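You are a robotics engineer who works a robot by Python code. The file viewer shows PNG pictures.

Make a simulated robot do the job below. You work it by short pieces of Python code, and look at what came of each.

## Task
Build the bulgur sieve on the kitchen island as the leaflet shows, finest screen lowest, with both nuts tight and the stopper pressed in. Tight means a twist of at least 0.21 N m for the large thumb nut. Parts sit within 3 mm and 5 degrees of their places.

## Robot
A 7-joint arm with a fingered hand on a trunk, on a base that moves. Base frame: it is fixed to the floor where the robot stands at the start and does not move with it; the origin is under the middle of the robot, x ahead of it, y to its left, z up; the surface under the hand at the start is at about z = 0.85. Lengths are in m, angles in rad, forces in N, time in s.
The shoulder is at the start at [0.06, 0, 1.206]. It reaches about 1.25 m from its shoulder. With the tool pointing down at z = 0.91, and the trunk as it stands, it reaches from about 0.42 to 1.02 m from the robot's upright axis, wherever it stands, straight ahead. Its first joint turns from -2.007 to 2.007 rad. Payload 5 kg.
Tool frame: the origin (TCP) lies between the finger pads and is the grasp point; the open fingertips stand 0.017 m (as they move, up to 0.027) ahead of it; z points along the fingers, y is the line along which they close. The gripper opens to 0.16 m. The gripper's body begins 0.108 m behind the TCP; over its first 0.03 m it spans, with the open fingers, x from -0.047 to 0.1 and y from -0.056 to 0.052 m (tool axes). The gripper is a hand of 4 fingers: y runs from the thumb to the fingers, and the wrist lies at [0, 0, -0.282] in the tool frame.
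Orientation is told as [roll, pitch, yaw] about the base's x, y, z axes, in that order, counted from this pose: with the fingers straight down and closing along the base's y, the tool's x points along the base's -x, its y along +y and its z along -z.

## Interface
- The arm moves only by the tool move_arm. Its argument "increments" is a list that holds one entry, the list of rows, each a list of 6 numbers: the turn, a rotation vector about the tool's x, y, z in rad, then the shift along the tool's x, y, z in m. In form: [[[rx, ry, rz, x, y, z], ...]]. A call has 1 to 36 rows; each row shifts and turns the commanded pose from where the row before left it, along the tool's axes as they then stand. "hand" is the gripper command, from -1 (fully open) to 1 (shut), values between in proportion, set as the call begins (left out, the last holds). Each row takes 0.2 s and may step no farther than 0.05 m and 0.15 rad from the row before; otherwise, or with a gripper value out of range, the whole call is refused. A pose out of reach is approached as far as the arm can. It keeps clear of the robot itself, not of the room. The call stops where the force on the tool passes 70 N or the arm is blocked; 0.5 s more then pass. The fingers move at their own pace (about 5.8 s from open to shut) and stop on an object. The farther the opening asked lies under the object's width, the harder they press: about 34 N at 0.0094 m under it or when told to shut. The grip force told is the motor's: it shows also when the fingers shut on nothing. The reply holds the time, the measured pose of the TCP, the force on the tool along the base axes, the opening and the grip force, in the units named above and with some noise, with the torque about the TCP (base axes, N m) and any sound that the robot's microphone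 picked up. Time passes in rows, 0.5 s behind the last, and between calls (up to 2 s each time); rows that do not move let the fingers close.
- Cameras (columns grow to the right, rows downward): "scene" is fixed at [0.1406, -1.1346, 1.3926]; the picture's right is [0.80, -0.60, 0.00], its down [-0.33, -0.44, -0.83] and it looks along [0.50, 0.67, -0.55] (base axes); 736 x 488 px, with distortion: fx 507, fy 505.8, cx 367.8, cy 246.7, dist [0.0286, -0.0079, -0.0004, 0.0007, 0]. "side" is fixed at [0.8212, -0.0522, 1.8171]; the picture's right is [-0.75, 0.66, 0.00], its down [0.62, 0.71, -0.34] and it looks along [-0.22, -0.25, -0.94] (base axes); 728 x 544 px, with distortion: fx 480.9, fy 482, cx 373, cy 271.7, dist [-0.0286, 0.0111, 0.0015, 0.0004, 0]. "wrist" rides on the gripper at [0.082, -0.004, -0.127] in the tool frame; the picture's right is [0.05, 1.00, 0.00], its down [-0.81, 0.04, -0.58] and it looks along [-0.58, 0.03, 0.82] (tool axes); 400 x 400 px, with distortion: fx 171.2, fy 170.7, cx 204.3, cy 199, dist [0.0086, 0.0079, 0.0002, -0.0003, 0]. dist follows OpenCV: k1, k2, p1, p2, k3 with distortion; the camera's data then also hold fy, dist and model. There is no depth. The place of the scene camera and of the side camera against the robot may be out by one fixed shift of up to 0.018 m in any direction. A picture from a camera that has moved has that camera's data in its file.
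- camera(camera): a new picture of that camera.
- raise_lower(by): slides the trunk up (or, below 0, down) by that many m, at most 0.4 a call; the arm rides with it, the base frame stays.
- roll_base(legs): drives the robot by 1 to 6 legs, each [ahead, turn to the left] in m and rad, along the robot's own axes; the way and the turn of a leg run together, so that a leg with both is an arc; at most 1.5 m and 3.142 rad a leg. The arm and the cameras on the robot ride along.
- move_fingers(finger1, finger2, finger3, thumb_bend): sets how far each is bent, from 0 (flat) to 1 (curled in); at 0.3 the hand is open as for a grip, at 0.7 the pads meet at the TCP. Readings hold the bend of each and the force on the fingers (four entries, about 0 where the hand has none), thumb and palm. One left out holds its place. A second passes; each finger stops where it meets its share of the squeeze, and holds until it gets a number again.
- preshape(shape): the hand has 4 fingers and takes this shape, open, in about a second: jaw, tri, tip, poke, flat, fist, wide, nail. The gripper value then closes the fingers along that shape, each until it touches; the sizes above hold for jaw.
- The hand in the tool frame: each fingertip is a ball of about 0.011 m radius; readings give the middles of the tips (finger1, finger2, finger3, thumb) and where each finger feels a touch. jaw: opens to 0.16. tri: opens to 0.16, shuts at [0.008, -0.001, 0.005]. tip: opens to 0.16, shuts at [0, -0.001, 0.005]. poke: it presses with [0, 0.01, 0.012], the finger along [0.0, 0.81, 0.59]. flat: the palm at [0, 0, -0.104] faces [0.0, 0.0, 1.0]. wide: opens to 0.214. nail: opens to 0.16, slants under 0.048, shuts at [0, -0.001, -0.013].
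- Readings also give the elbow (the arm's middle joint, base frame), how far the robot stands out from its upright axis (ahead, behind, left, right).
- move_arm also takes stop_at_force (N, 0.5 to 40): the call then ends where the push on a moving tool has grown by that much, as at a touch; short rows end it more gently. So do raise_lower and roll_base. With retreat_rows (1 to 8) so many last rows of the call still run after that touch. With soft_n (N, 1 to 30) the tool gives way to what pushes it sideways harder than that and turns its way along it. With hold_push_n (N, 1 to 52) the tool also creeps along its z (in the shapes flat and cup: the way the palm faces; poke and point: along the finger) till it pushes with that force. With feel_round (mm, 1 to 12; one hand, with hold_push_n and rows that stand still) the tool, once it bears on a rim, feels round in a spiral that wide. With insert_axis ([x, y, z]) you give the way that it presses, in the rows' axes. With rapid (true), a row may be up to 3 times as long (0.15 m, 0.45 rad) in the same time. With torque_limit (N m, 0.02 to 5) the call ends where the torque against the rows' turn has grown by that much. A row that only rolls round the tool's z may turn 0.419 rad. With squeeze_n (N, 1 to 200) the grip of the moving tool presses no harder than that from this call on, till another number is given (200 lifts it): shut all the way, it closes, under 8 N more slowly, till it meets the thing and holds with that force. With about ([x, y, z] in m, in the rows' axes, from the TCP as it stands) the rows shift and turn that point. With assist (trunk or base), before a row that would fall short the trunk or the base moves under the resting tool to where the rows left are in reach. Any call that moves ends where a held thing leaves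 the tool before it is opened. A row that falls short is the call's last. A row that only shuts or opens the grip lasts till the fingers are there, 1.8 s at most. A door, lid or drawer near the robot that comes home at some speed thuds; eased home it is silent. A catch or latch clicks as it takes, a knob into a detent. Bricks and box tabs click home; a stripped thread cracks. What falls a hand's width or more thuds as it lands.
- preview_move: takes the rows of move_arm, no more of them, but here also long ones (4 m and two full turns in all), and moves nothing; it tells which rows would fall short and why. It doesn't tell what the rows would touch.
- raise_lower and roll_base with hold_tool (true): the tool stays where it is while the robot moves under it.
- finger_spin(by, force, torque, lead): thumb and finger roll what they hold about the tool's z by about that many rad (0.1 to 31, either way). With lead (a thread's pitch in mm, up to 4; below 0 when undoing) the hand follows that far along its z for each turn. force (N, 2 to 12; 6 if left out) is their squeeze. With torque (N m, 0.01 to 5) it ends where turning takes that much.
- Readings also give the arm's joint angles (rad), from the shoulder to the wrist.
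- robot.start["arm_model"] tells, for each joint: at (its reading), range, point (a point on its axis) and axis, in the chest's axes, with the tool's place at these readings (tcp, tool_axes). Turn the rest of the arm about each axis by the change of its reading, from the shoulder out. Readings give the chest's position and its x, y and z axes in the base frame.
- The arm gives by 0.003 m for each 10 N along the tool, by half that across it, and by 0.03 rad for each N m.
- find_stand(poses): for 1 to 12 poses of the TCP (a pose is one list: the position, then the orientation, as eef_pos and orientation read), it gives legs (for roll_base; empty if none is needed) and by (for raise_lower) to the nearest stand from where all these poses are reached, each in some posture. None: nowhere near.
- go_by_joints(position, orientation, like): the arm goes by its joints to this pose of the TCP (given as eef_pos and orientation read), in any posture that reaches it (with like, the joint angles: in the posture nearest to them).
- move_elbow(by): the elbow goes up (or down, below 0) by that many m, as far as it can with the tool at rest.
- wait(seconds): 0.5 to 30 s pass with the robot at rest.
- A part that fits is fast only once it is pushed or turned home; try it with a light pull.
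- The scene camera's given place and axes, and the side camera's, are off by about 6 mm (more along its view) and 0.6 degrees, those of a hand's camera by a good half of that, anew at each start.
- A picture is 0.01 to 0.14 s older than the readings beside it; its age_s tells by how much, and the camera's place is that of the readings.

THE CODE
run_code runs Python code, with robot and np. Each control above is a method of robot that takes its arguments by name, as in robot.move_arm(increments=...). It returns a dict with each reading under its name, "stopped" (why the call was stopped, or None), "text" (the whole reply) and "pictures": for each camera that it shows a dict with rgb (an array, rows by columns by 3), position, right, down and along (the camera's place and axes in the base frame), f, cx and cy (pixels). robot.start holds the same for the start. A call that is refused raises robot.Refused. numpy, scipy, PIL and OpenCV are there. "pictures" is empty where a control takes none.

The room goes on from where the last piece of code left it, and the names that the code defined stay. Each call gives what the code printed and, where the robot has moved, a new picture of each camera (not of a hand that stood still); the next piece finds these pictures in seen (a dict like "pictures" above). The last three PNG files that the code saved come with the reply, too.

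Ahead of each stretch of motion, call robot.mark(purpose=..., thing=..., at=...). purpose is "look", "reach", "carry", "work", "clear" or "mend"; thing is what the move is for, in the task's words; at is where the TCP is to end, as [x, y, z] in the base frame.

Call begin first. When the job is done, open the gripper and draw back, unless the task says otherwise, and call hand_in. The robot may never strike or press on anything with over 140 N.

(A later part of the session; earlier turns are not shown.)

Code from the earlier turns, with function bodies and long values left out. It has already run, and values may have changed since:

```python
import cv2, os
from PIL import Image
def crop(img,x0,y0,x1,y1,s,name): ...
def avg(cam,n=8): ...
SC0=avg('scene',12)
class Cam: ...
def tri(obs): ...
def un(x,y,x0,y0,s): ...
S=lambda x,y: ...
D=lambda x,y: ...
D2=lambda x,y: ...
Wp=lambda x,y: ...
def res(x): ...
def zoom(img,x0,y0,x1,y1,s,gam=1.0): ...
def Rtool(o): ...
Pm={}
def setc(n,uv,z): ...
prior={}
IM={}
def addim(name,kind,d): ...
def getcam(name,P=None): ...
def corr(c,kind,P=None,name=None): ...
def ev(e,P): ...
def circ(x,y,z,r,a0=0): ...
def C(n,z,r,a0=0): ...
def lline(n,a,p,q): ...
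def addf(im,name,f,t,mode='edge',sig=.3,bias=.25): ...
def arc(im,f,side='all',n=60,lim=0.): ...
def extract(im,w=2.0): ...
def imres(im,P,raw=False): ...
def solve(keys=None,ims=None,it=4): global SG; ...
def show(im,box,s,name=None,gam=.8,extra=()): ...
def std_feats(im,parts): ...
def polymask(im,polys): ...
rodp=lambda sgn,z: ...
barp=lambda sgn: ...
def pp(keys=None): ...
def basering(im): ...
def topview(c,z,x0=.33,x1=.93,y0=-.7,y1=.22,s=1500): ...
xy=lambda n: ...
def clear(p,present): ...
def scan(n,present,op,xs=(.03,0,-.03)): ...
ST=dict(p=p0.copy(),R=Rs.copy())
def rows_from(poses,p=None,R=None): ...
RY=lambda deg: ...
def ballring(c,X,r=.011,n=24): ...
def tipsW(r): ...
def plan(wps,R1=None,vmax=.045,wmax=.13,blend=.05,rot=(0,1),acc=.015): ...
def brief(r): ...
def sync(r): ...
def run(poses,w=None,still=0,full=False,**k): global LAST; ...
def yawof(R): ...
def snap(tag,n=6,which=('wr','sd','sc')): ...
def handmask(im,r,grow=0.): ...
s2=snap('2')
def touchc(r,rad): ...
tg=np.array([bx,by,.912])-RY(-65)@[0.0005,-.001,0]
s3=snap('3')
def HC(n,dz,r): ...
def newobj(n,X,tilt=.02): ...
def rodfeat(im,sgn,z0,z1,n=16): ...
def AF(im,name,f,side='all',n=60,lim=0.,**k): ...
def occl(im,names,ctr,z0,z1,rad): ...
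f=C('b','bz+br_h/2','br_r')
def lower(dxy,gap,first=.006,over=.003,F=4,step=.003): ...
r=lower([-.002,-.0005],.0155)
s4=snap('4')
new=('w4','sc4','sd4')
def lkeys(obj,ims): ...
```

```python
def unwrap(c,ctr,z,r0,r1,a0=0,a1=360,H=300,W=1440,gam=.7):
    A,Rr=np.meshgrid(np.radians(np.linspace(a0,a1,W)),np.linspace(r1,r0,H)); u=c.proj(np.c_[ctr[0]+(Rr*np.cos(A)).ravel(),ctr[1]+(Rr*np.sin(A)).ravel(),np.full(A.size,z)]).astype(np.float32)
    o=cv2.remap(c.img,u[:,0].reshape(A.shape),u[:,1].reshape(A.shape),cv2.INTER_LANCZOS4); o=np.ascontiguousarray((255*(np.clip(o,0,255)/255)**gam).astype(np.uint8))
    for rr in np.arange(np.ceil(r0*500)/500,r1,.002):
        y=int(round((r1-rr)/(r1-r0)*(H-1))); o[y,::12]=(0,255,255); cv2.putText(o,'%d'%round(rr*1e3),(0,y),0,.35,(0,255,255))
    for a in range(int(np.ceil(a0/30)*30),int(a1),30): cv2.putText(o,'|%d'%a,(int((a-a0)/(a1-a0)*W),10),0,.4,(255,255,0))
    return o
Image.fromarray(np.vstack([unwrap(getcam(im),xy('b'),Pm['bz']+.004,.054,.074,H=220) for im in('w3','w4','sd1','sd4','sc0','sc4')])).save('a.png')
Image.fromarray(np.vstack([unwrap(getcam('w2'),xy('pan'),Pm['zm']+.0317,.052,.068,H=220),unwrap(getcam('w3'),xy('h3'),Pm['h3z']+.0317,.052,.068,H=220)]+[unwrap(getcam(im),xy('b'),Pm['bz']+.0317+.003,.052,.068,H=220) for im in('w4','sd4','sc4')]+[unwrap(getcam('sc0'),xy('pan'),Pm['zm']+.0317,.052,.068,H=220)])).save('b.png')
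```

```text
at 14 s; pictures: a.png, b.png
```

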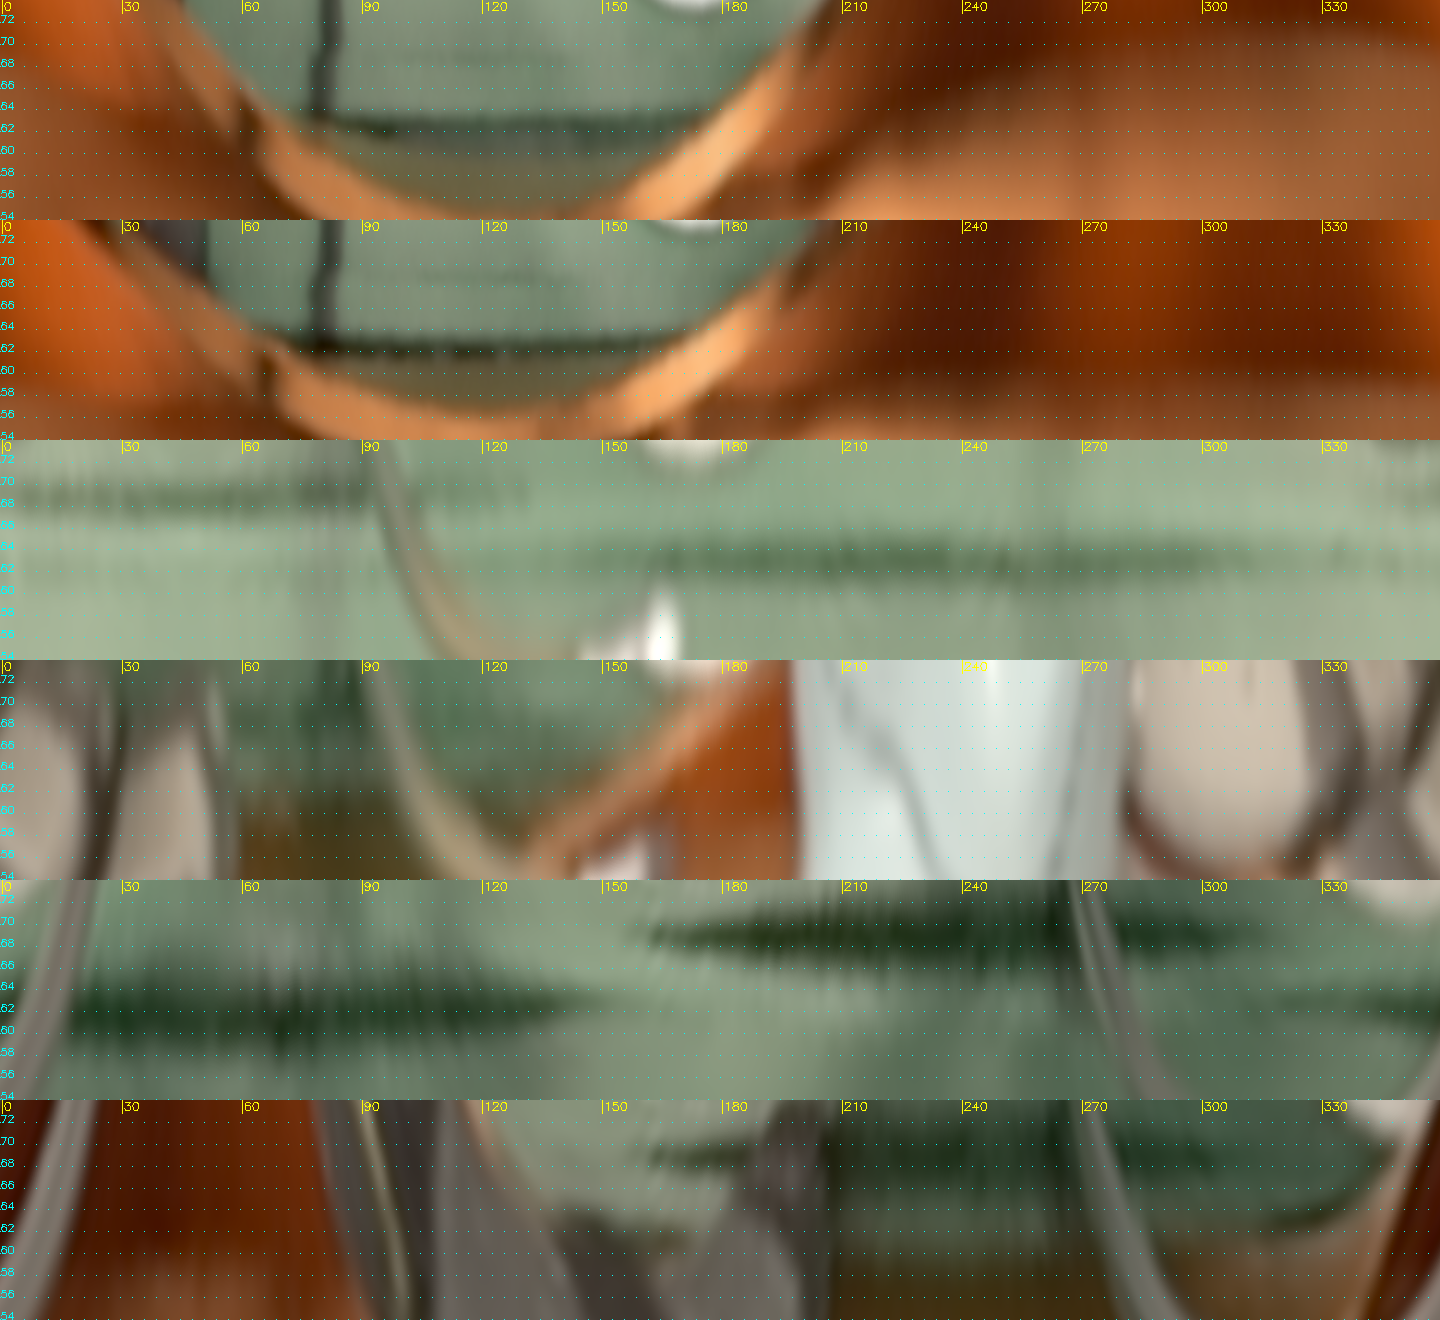

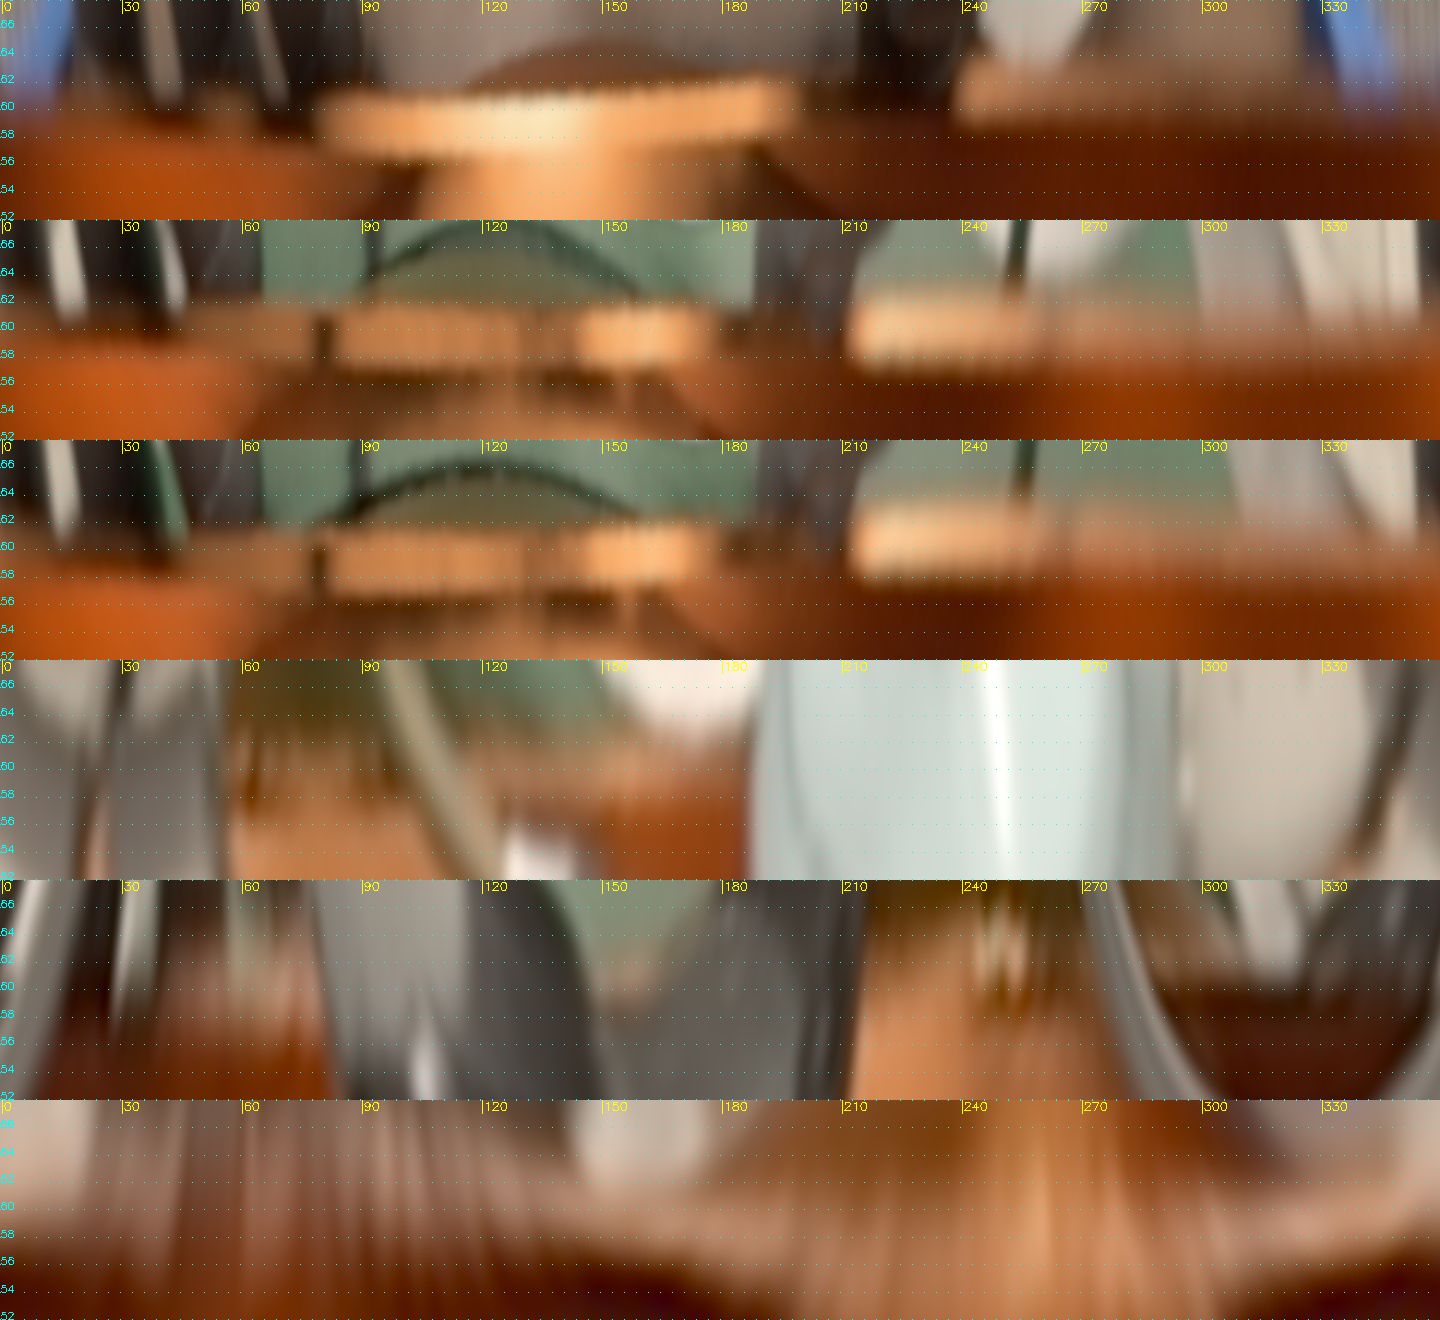

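```python
ST['R']=RY(-65); ST['p']=np.array([tg[0]-.002,tg[1]-.0005,LAST['eef_pos'][2]])
robot.mark(purpose='clear',thing='copper bottom pan of the sieve',at=[.538,-.47,1.09])
r=run([],w=.146,still=1,full=True)
s5=snap('5')
for k,im in(('wr','w5'),('sc','sc5'),('sd','sd5')): addim(im,k,s5[k]); handmask(im,s5['r'],-.002)
std_feats('w5',['base']); rodfeat('w5','+',.01,.1); rodfeat('w5','-',.07,.14); occl('w5',['be','br'],xy('b'),.872,.904,.063)
for w in (2,1.5): extract('w5',w); solve(lkeys([],['w5']),['w5'],it=2)
Image.fromarray(np.vstack([unwrap(getcam(im),xy('b'),.9037,.052,.068,H=220) for im in('w4','w5','sc4','sc5','sd5')])).save('b.png')
```

```text
clock: 15.6
eef_pos: [0.5403, -0.4697, 0.8976]
orientation: [0.002, 0.001, -1.131]
force: [0.9, 0.3, -0.5]
mean force: [0.32, 0.06, -0.2]
moment: [-0.03, -0.02, 0.04]
grip_width: 0.1458
grasp_force: 0.0
shape: jaw
bend: [0.34, 0.33, 0.34, 0.34]
finger forces: [0.0, 0.0, 0.1, 0.1, 0.0, 0.0]
fingertips: [[0.0299, 0.0835, 0.0061], [-0.0004, 0.0834, 0.0071], [-0.0305, 0.0827, 0.0068], [0.0006, -0.0858, 0.0036]]
joint angles: [0.895, 0.77, 0.159, 1.782, -0.188, 0.602, -1.065]
elbow: [0.3038, -0.2894, 1.5342]
joints allow a turn about the tool's z of: [5.061, -2.618]
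trunk travel left (down, up): [-0.561, 0.429]
robot x, y, heading: [0.0006, -0.0003, 0.002]
stands out: [0.646, 0.31, 0.35, 0.537]
chest position: [-0.0012, 0.0005, 1.2059]
chest axes: [[1.0, 0.0, -0.0001], [0.0, 1.0, 0.0002], [0.0001, -0.0002, 1.0]]
at 16 s; pictures: scene, wrist, side, b.png
```

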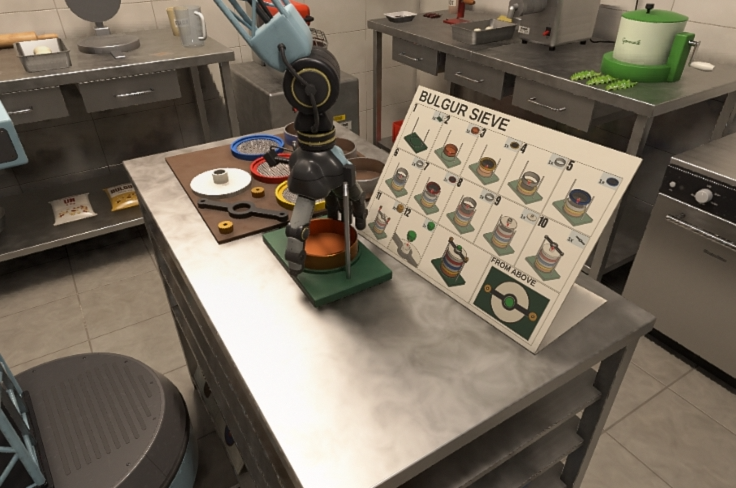

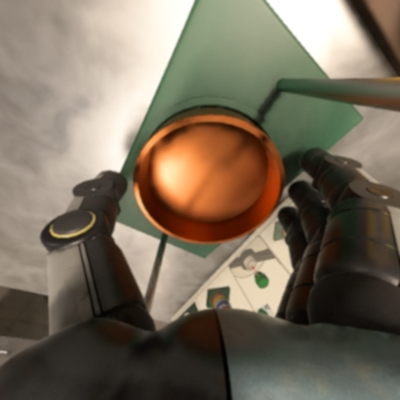

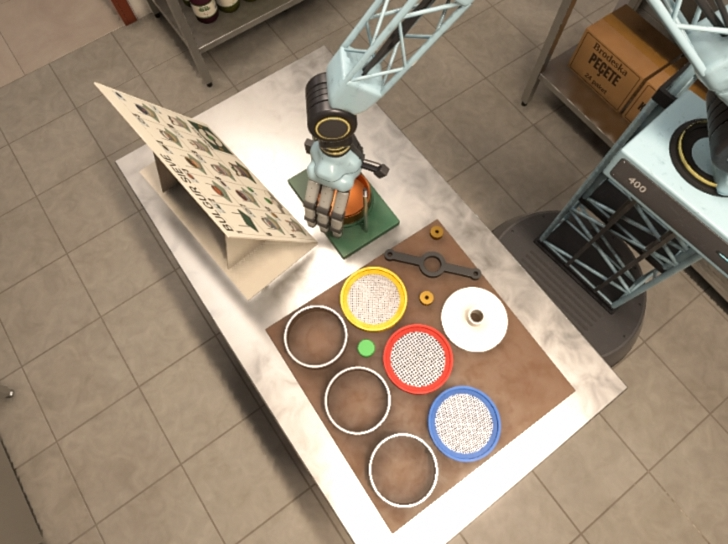

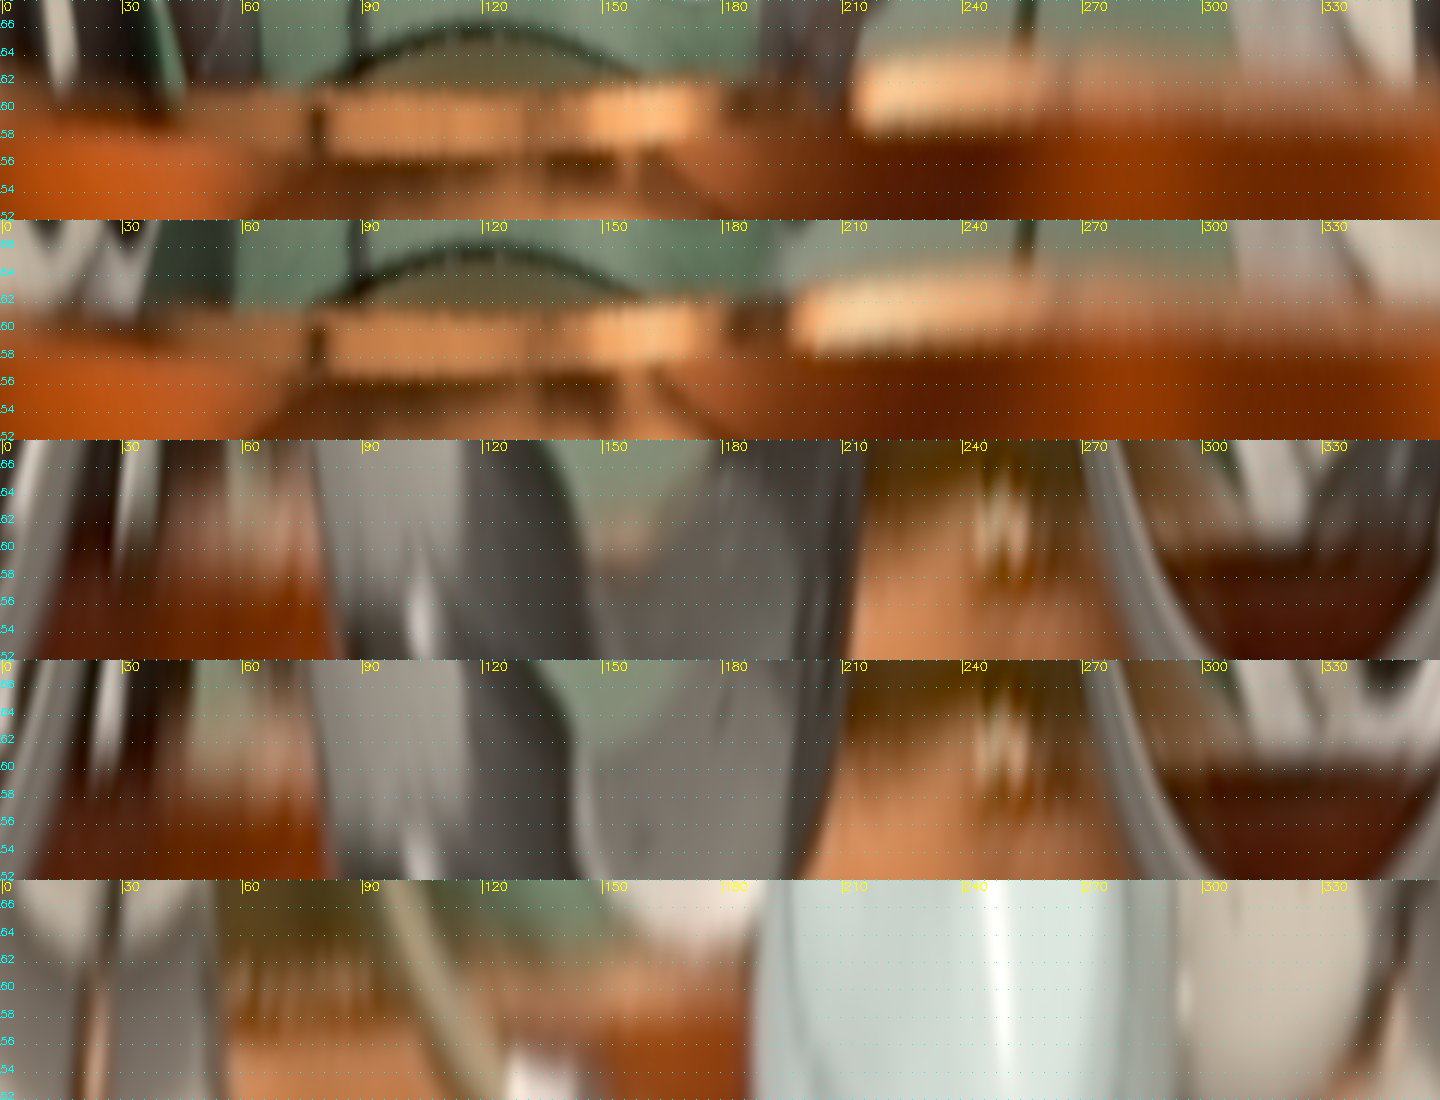

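```python
def rodxy(s): return rodp(s,'bz')(Pm,np.zeros(1))[0][:2]
def check(ps,w=.16,held=None):
    """least clearance of hand (and held disc: radius, depth under the TCP) to the rods and the leaflet"""
    pts=[]
    for x in(.03,0,-.03):
        for u in np.linspace(0,1,6): pts.append([x,(w/2+.011)*(1-u**2)+.04*u**2,.006-.11*u,.012 if u==0 else .016])
    for u in np.linspace(0,1,6): pts.append([0,-((w/2+.013)*(1-u**2)+.04*u**2),.004-.11*u,.014 if u==0 else .018])
    pts+=[[.085,-.004,-.128,.022],[0,0,-.16,.062]]; pts=np.array(pts); best=[(9,),(9,)]
    allp_=[(ST['p'],ST['R'])]+list(ps)
    for i in range(len(ps)):
      for u in(.33,.66,1):
        p=allp_[i][0]*(1-u)+allp_[i+1][0]*u; R=allp_[i][1]*(1-u)+allp_[i+1][1]*u; X=p+pts[:,:3]@R.T; rr=pts[:,3]
        for s in'+-':
            q=rodxy(s); d=(np.sqrt(((X[:,:2]-q)**2).sum(1)+np.maximum(0,X[:,2]-1.05)**2)-rr-.004).min()
            if held: d=min(d,np.hypot(max(0,np.linalg.norm(p[:2]-q)-held[0]-.004),max(0,p[2]-held[1]-1.05)))
            best[0]=min(best[0],(round(d,3),i))
        a=np.array([.153,.263]);a/=np.linalg.norm(a); q=X[:,[0,2]]-[.642,.852]; t=np.clip(q@a,0,.305); d=np.sqrt(((q-np.outer(t,a))**2).sum(1)+np.maximum(0,X[:,1]+.43)**2)-rr
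        best[1]=min(best[1],(round(d.min(),3),i))
    print('rows',len(ps),'clear rods',best[0],'leaflet',best[1]); return min(best[0][0],best[1][0])
p=ST['p']; g=np.r_[xy('yel'),.915]
ps=plan([(p[0],p[1],1.10),(g[0],g[1],1.10),g],RY(-150),blend=[.045,.05],rot=(.33,.85))
if check(ps,.152)>.008:
    robot.mark(purpose='reach',thing='finest (yellow) screen',at=[g[0],g[1],.878])
    r=run(ps,w=.152,full=True); s6=snap('6')
```

```text
rows 21 clear rods (np.float64(0.026), 0) leaflet (np.float64(0.021), 0)
clock: 20.3
eef_pos: [0.6355, -0.2528, 0.9143]
orientation: [0.0, 0.0, -2.616]
force: [0.4, 0.1, -0.6]
moment: [-0.02, 0.01, 0.0]
grip_width: 0.1501
grasp_force: 0.1
shape: jaw
bend: [0.32, 0.32, 0.32, 0.33]
finger forces: [0.0, 0.0, 0.0, 0.0, 0.0, 0.0]
fingertips: [[0.0302, 0.0875, 0.0062], [-0.0004, 0.086, 0.006], [-0.0301, 0.0862, 0.0065], [0.0007, -0.0889, 0.0039]]
joint angles: [0.374, 0.688, -0.054, 1.897, 0.066, 0.559, 0.578]
elbow: [0.3838, -0.1288, 1.5668]
joints allow a turn about the tool's z of: [3.316, -4.538]
trunk travel left (down, up): [-0.561, 0.429]
robot x, y, heading: [0.0006, -0.0003, 0.002]
stands out: [0.732, 0.31, 0.35, 0.361]
chest position: [-0.0016, 0.0002, 1.2052]
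chest axes: [[1.0, 0.0, 0.0], [0.0, 1.0, 0.0001], [0.0, -0.0001, 1.0]]
at 20 s; pictures: scene, wrist, side
```

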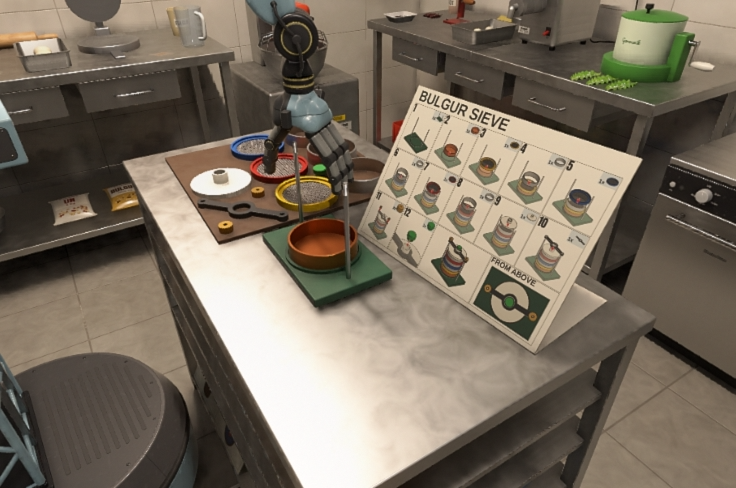

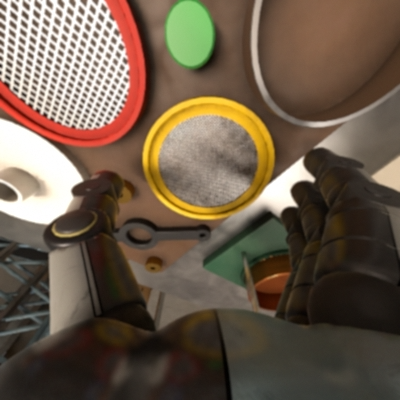

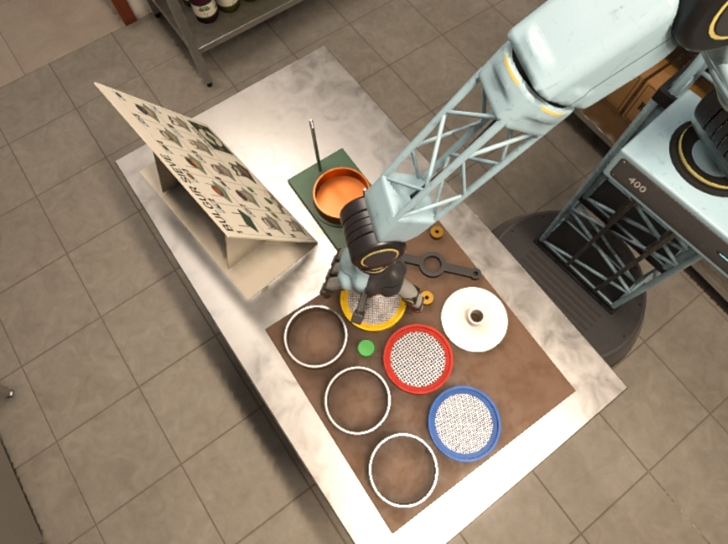

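```python
addim('w6','wr',s6['wr']); handmask('w6',s6['r']); std_feats('w6',['yel','red','stp','lid','nA','bar'])
IM['w6']['feats']=[F for F in IM['w6']['feats'] if F['name'] not in('yelB','redB')]
Pm['ring_ri']=.058; Pm['ring_ro']=.062
AF('w6','r1I',C('r1','zm+ring_h','ring_ri')); AF('w6','r1O',C('r1','zm+ring_h','ring_ro'))
addim('sc6','sc',s6['sc']); addim('sd6','sd',s6['sd']); polymask('sd6',[[(338,205),(362,190),(380,165),(420,200),(350,260)]]); polymask('sc6',[[(343,180),(351,180),(353,280),(344,280)]])
newobj('p1',np.r_[xy('b'),.872],.05)
for im in('sc6','sd6'):
    AF(im,'hT',HC('p1','pan_h','pan_r'),'far',lim=.03); AF(im,'hTn',HC('p1','pan_h','pan_r'),'near',lim=.1,bias=.4); AF(im,'hI',HC('p1','pan_h','pan_ri'),'far',lim=-.15,sig=.4)
for im in ('sc3','sd3','sc4','sd4','sc5','sd5'): IM[im]['feats']=[]
new=('w6','sc6','sd6')
for w in (3,2,1.5):
    for im in new: extract(im,w)
    print(solve(it=2))
pp(); print(imres('w6',Pm,True)); pp([k for k in Pm if '_e' in k])
print(xy('p1')-xy('b'),Pm['p1z']+Pm['pan_h'])
show('w6',(0,0,400,300),4,'a.png'); Image.fromarray(np.hstack([show('sc6',(275,205,375,285),10,gam=.6),show('sd6',(305,155,380,235),10,gam=.6)])).save('b.png')
tw=tipsW(s6['r']); show(getcam('sc6'),(245,135,365,215),12,'c.png',gam=.55,extra=[ballring(getcam('sc6'),X) for X in tw]);
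```

```text
(np.float64(459.43667821988004), 3762)
(np.float64(398.59672941965124), 3792)
(np.float64(372.3543995641926), 3807)
yelx=0.6371(0.3)  yely=-0.2551(0.3)  redx=0.6529(0.4)  redy=-0.1055(0.4)  blux=0.6707(0.4)  bluy=0.0405(0.4)  r1x=0.7759(0.4)  r1y=-0.2688(0.4)  r2x=0.7938(0.5)  r2y=-0.1226(0.4)  r3x=0.8116(0.5)  r3y=0.0235(0.5)  panx=0.5298(0.4)  pany=0.0580(0.4)  lidx=0.5120(0.3)  lidy=-0.0882(0.3)  nAx=0.4367(0.3)  nAy=-0.2765(0.3)  nBx=0.5547(0.3)  nBy=-0.1843(0.3)  barx=0.4938(0.3)  bary=-0.2300(0.3)  stpx=0.7165(0.3)  stpy=-0.1873(0.3)  zm=0.8598(2.7)  scr_r=0.0684(0.1)  scr_h=0.0154(0.3)  mesh_r=0.0537(0.2)  mesh_h=0.0088(0.3)  ring_r=0.0599(0.2)  ring_h=0.0314(0.3)  pan_r=0.0613(0.2)  pan_h=0.0316(0.4)  lid_r=0.0673(0.3)  lid_h=0.0102(0.3)  neck_ri=0.0127(0.3)  neck_r=0.0170(20.0)  neck_h=0.0327(0.3)  nut_r=0.0138(0.2)  nut_h=0.0131(0.3)  stp_r=0.0158(0.1)  stp_h=0.0204(0.3)  bar_a=2.1858(3.9)  bar_L=0.0925(0.3)  bar_h=0.0106(0.3)  bar_ro=0.0279(0.3)  bar_ri=0.0184(0.3)  bar_re=0.0120(20.0)  bar_w=0.0080(20.0)  bx=0.5385(0.3)  by=-0.4704(0.3)  ba=1.4547(1.1)  bz=0.8699(2.7)  bL=0.1144(0.3)  bW=0.0745(0.2)  rodL=0.0919(0.2)  rodz=1.0493(2.7)  br_r=0.0682(0.4)  br_h=0.0054(0.7)  c0=-0.0001(3.5)  c1=0.0039(3.4)  c2=0.0006(3.4)  c3=-0.0061(0.9)  c4=0.0108(1.0)  c5=-0.0129(1.0)  c6=0.0008(3.6)  c7=0.0002(3.4)  c8=-0.0005(3.4)  c9=-0.0021(1.7)  c10=-0.0005(2.4)  c11=-0.0007(0.9)  c12=-0.0039(0.3)  c13=0.0005(1.6)  c14=0.0006(2.2)  c15=-0.0027(0.7)  c16=-0.0037(0.8)  c17=0.0006(0.9)  c18=0.0019(3.4)  c19=0.0106(3.3)  c20=0.0001(4.0)  pan_ri=0.0584(0.2)  br_ri=0.0634(0.3)  rod_r=0.0039(0.0)  h3x=0.5402(0.4)  h3y=-0.4693(0.5)  h3z=0.8864(2.8)  h3tx=0.0019(6.3)  h3ty=-0.0146(9.7)  h4x=0.5377(0.4)  h4y=-0.4690(0.5)  h4z=0.8739(2.8)  h4tx=0.0163(6.1)  h4ty=-0.0306(8.2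)  ring_ri=0.0615(0.3)  ring_ro=0.0616(0.3)  p1x=0.5386(0.4)  p1y=-0.4705(0.5)  p1z=0.8711(2.8)  p1tx=-0.0025(5.1)  p1ty=-0.0043(5.5)
[('yelT', 52, -0.06, 0.16), ('yelM', 60, 0.15, 0.1), ('redT', 13, -0.13, 0.05), ('redM', 32, 0.28, 0.13), ('stpT', 21, -0.21, 0.12), ('lidT', 14, 0.09, 0.1), ('neckI', 9, -0.31, 0.18), ('nAT', 23, -0.15, 0.19), ('nAB', 7, -0.08, 0.21), ('barO', 29, 0.04, 0.23), ('barI', 29, -0.44, 0.47), ('r1I', 22, -0.03, 0.17), ('r1O', 17, 0.05, 0.3)]
w0_e0=-0.0004(0.3)  w0_e1=-0.0004(0.3)  w0_e2=0.0006(0.3)  w0_e3=-0.0001(0.8)  w0_e4=0.0004(0.8)  w0_e5=-0.0007(0.7)  w1_e0=0.0003(0.3)  w1_e1=-0.0008(0.3)  w1_e2=-0.0003(0.3)  w1_e3=0.0001(0.8)  w1_e4=0.0004(0.8)  w1_e5=0.0005(0.7)  w2_e0=-0.0002(0.3)  w2_e1=0.0007(0.3)  w2_e2=-0.0003(0.3)  w2_e3=0.0012(0.9)  w2_e4=-0.0002(0.8)  w2_e5=0.0001(0.9)  w3_e0=0.0006(0.3)  w3_e1=0.0001(0.2)  w3_e2=-0.0000(0.3)  w3_e3=-0.0000(0.8)  w3_e4=-0.0001(0.9)  w3_e5=0.0003(0.8)  w4_e0=0.0000(0.3)  w4_e1=0.0001(0.2)  w4_e2=-0.0002(0.3)  w4_e3=-0.0005(0.8)  w4_e4=0.0004(0.9)  w4_e5=0.0000(0.8)  w5_e0=0.0000(0.3)  w5_e1=0.0001(0.2)  w5_e2=-0.0002(0.3)  w5_e3=-0.0003(0.8)  w5_e4=0.0001(0.9)  w5_e5=0.0000(0.8)  w6_e0=-0.0004(0.4)  w6_e1=0.0002(0.4)  w6_e2=0.0003(0.3)  w6_e3=-0.0003(0.9)  w6_e4=0.0010(0.8)  w6_e5=-0.0004(0.7)
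[ 0.0001 -0.0001] 0.9027283368879182
at 20 s; pictures: a.png, b.png, c.png
```

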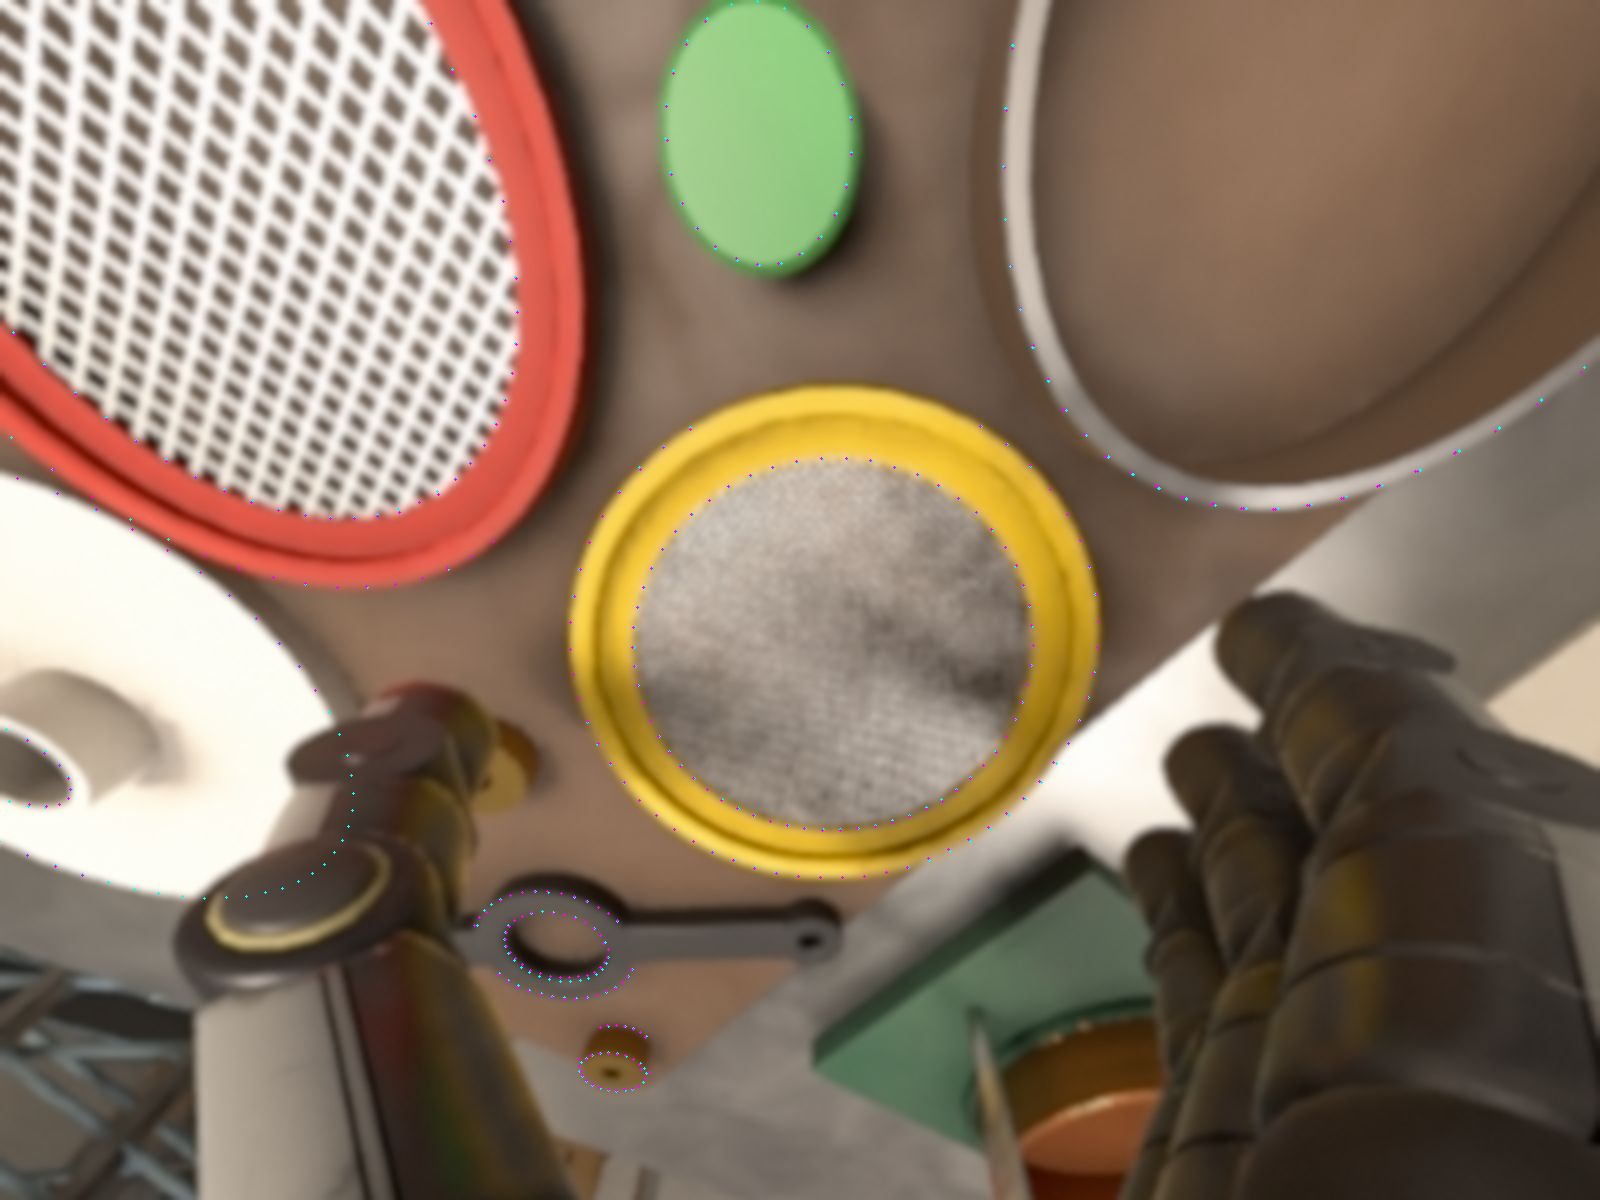

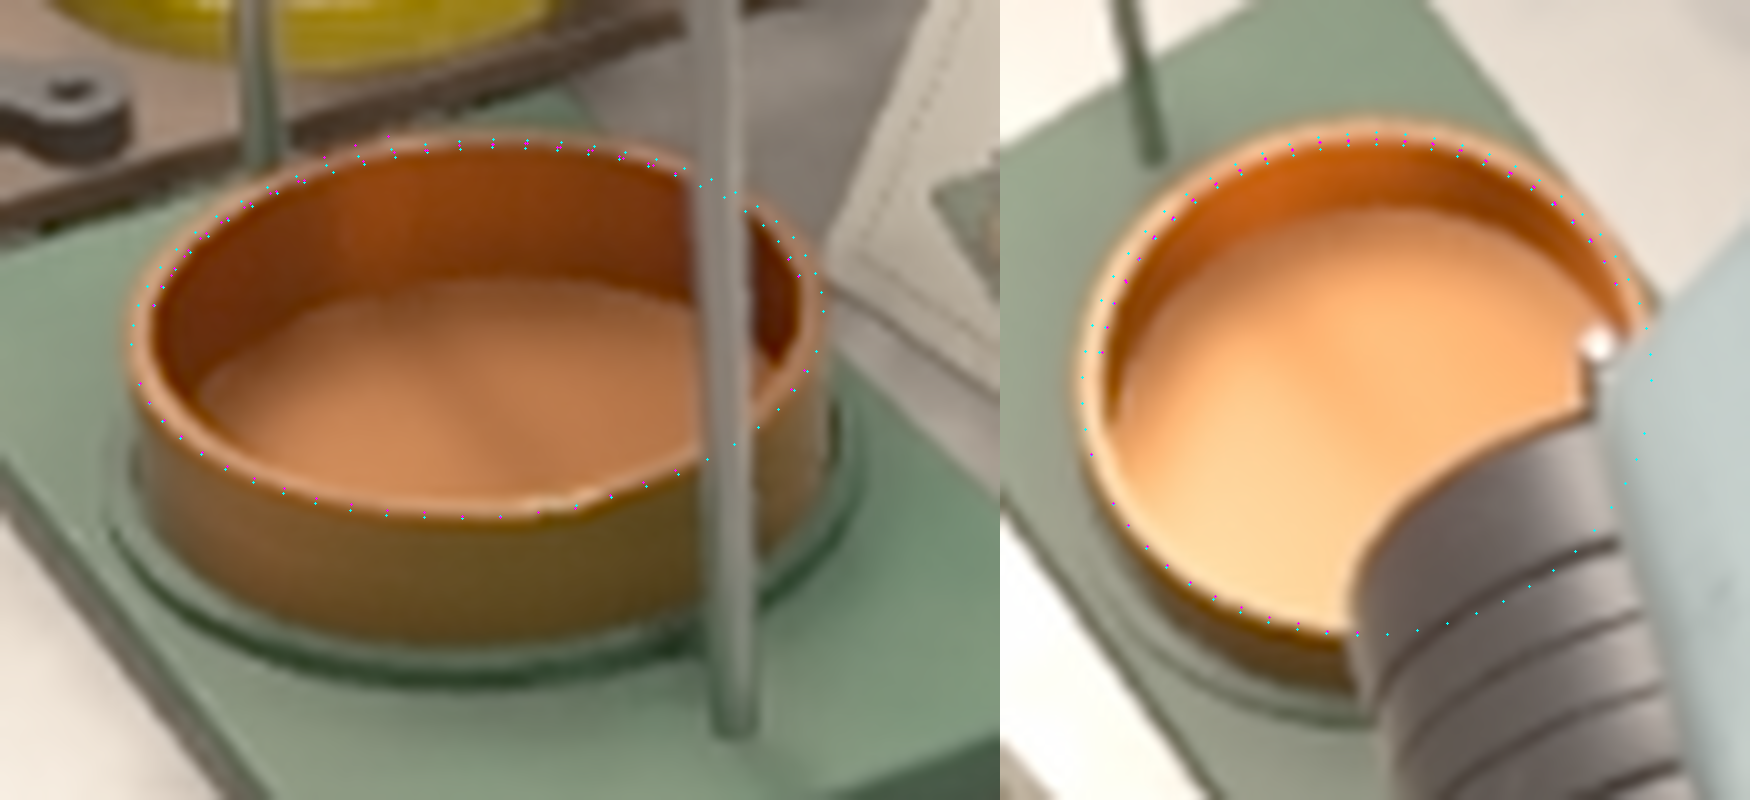

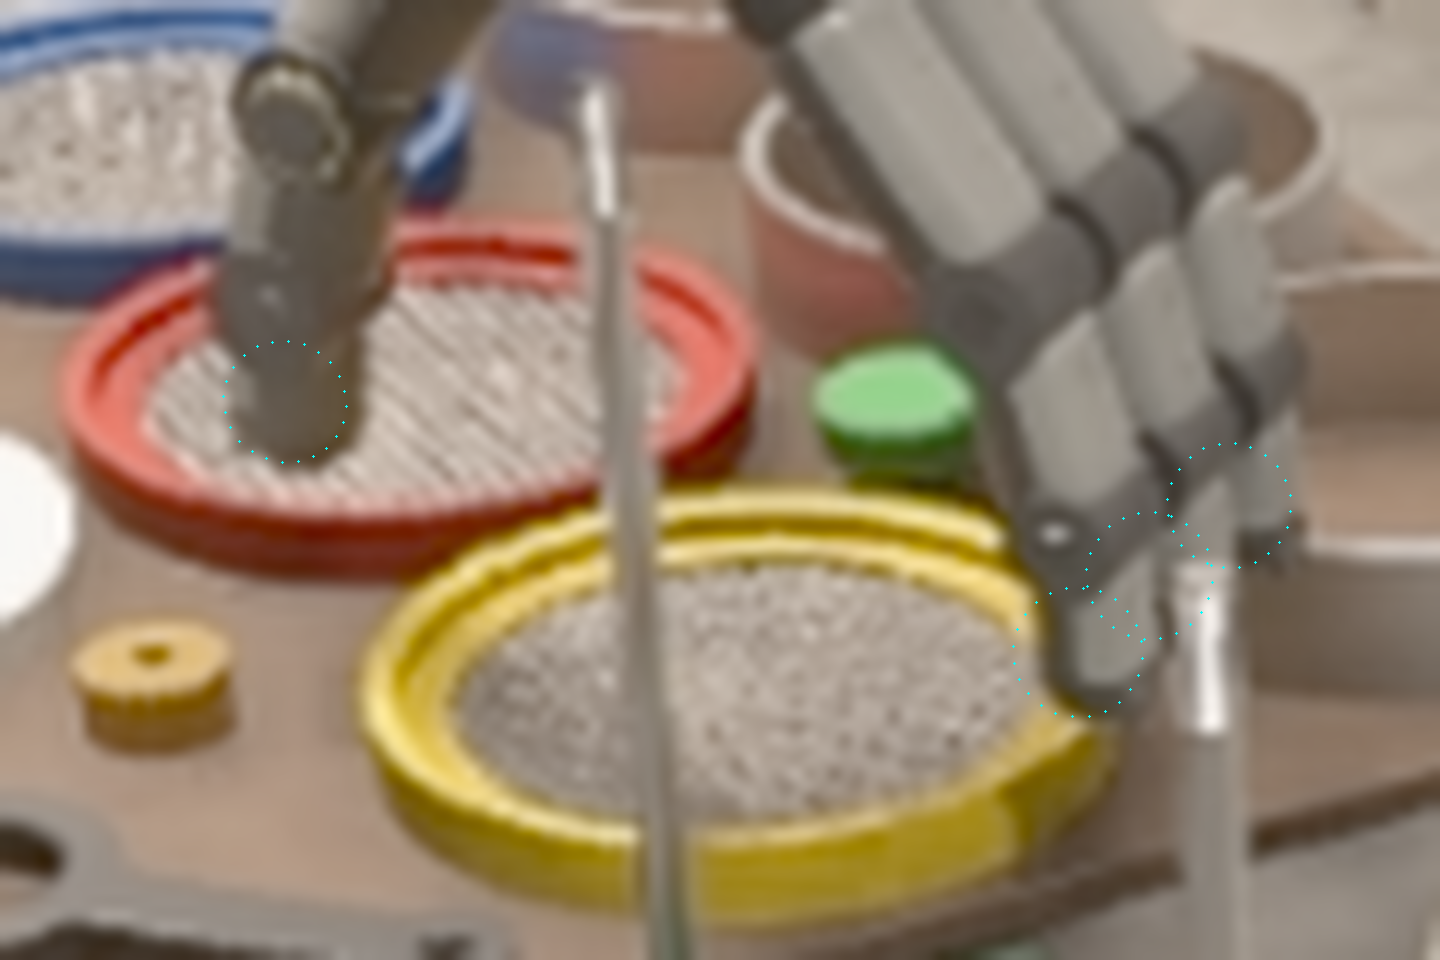

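```python
IM['w6']['feats']=[F for F in IM['w6']['feats'] if F['name']!='r1I']
def descend(gxy,zfast,zend,F=2,step=.002,**k):
    p=ST['p'].copy(); R=ST['R']; q=np.r_[gxy,zfast]; n=max(1,int(np.ceil((p[2]-zfast)/.005))); ps=[]
    for i in range(1,n+1):
        u=i/n; v=min(1,u*2); ps.append((p+(q-p)*[v,v,u],R))
    m=int(np.ceil((zfast-zend)/step))
    for i in range(1,m+1): ps.append((np.r_[gxy,zfast+(zend-zfast)*i/m],R))
    r=run(ps,stop_at_force=F,**k)
    if r['stopped']: ST['R']=R; ST['p']=np.r_[gxy,r['eef_pos'][2]]
    return r
err=np.array(LAST['eef_pos'])-ST['p']; print(err)
gxy=xy('yel')+(ST['R']@[0,.001,0])[:2]-.7*err[:2]
robot.mark(purpose='reach',thing='finest (yellow) screen',at=[gxy[0],gxy[1],.876])
r=descend(gxy,.882,.870,step=.0015,full=True)
```

```text
[-0.0009  0.001  -0.0007]
clock: 23.6
eef_pos: [0.6397, -0.2556, 0.8752]
orientation: [0.001, 0.002, -2.616]
force: [-0.4, 0.7, 1.5]
moment: [0.01, 0.0, 0.02]
grip_width: 0.1527
grasp_force: 0.1
shape: jaw
bend: [0.32, 0.32, 0.32, 0.32]
finger forces: [0.2, 0.6, 0.0, 0.0, 1.1, 0.1]
fingertips: [[0.0302, 0.0875, 0.0062], [0.0004, 0.0859, 0.0069], [-0.0301, 0.0862, 0.0065], [0.0007, -0.0889, 0.0039]]
touch: [-, [0.0001, 0.0868, 0.0161], -, [0.0001, -0.0892, 0.016]]
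joint angles: [0.377, 0.754, -0.051, 1.885, 0.073, 0.503, 0.569]
elbow: [0.4065, -0.1386, 1.5417]
joints allow a turn about the tool's z of: [3.316, -4.538]
trunk travel left (down, up): [-0.562, 0.428]
robot x, y, heading: [0.0006, -0.0003, 0.002]
stands out: [0.734, 0.31, 0.35, 0.364]
chest position: [-0.0015, 0.0004, 1.2052]
chest axes: [[1.0, 0.0, 0.0], [0.0, 1.0, 0.0], [0.0, 0.0, 1.0]]
stopped in row 14: the force on the tool changed by as much as was asked; the commanded pose now lies on the row's line, as far along as the tool got
at 24 s; pictures: scene, wrist, side
```

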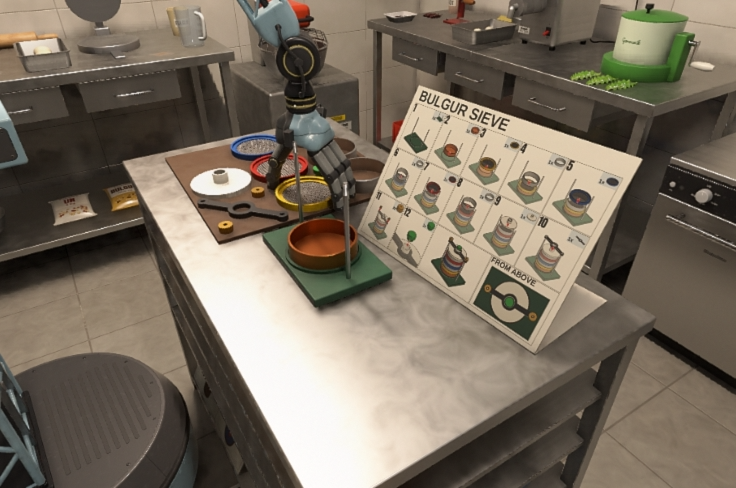

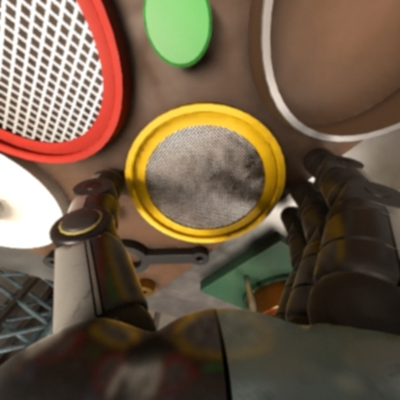

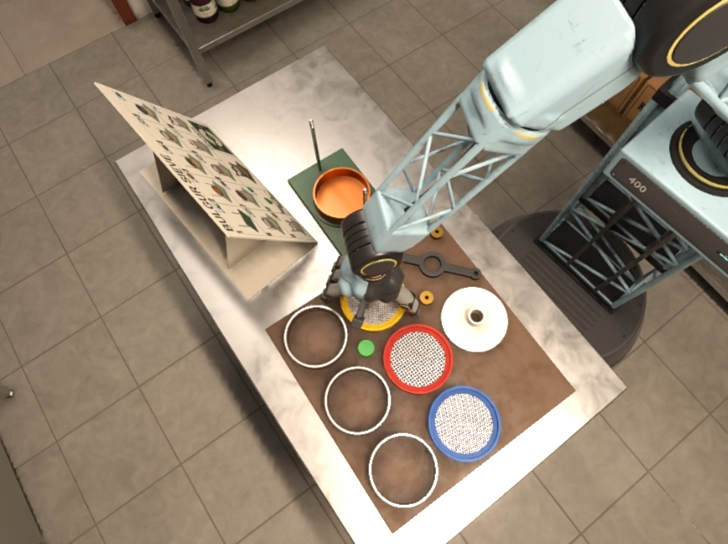

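```python
prior['zm']=(.8594,.0004)
q=ST['p']+[-.0015,0,.0009]
r=run([(q,ST['R'])],w=0,still=2,squeeze_n=10,full=True); s7=snap('7')
```

```text
clock: 24.7
eef_pos: [0.6356, -0.2559, 0.8777]
orientation: [0.002, 0.003, -2.618]
force: [0.3, 0.0, 0.1]
mean force: [-0.27, -0.1, 1.19]
moment: [-0.1, -0.06, -0.02]
grip_width: 0.1326
grasp_force: 0.0
shape: jaw
bend: [0.39, 0.38, 0.38, 0.36]
finger forces: [1.3, 1.3, 0.0, 0.0, 1.4, 0.0]
fingertips: [[0.0306, 0.0739, 0.0059], [0.0004, 0.0747, 0.0062], [-0.0297, 0.074, 0.0067], [-0.0007, -0.0816, 0.0043]]
touch: [[0.0293, 0.0791, 0.0171], [-0.0003, 0.0681, 0.0069], -, [0.0019, -0.07, 0.0044]]
joint angles: [0.377, 0.75, -0.051, 1.892, 0.072, 0.497, 0.569]
elbow: [0.4061, -0.1364, 1.5408]
joints allow a turn about the tool's z of: [3.316, -4.538]
trunk travel left (down, up): [-0.562, 0.428]
robot x, y, heading: [0.0006, -0.0003, 0.002]
stands out: [0.732, 0.31, 0.35, 0.358]
chest position: [-0.0015, 0.0004, 1.2052]
chest axes: [[1.0, 0.0, 0.0], [0.0, 1.0, 0.0], [0.0, 0.0, 1.0]]
at 25 s; pictures: scene, wrist, side
```

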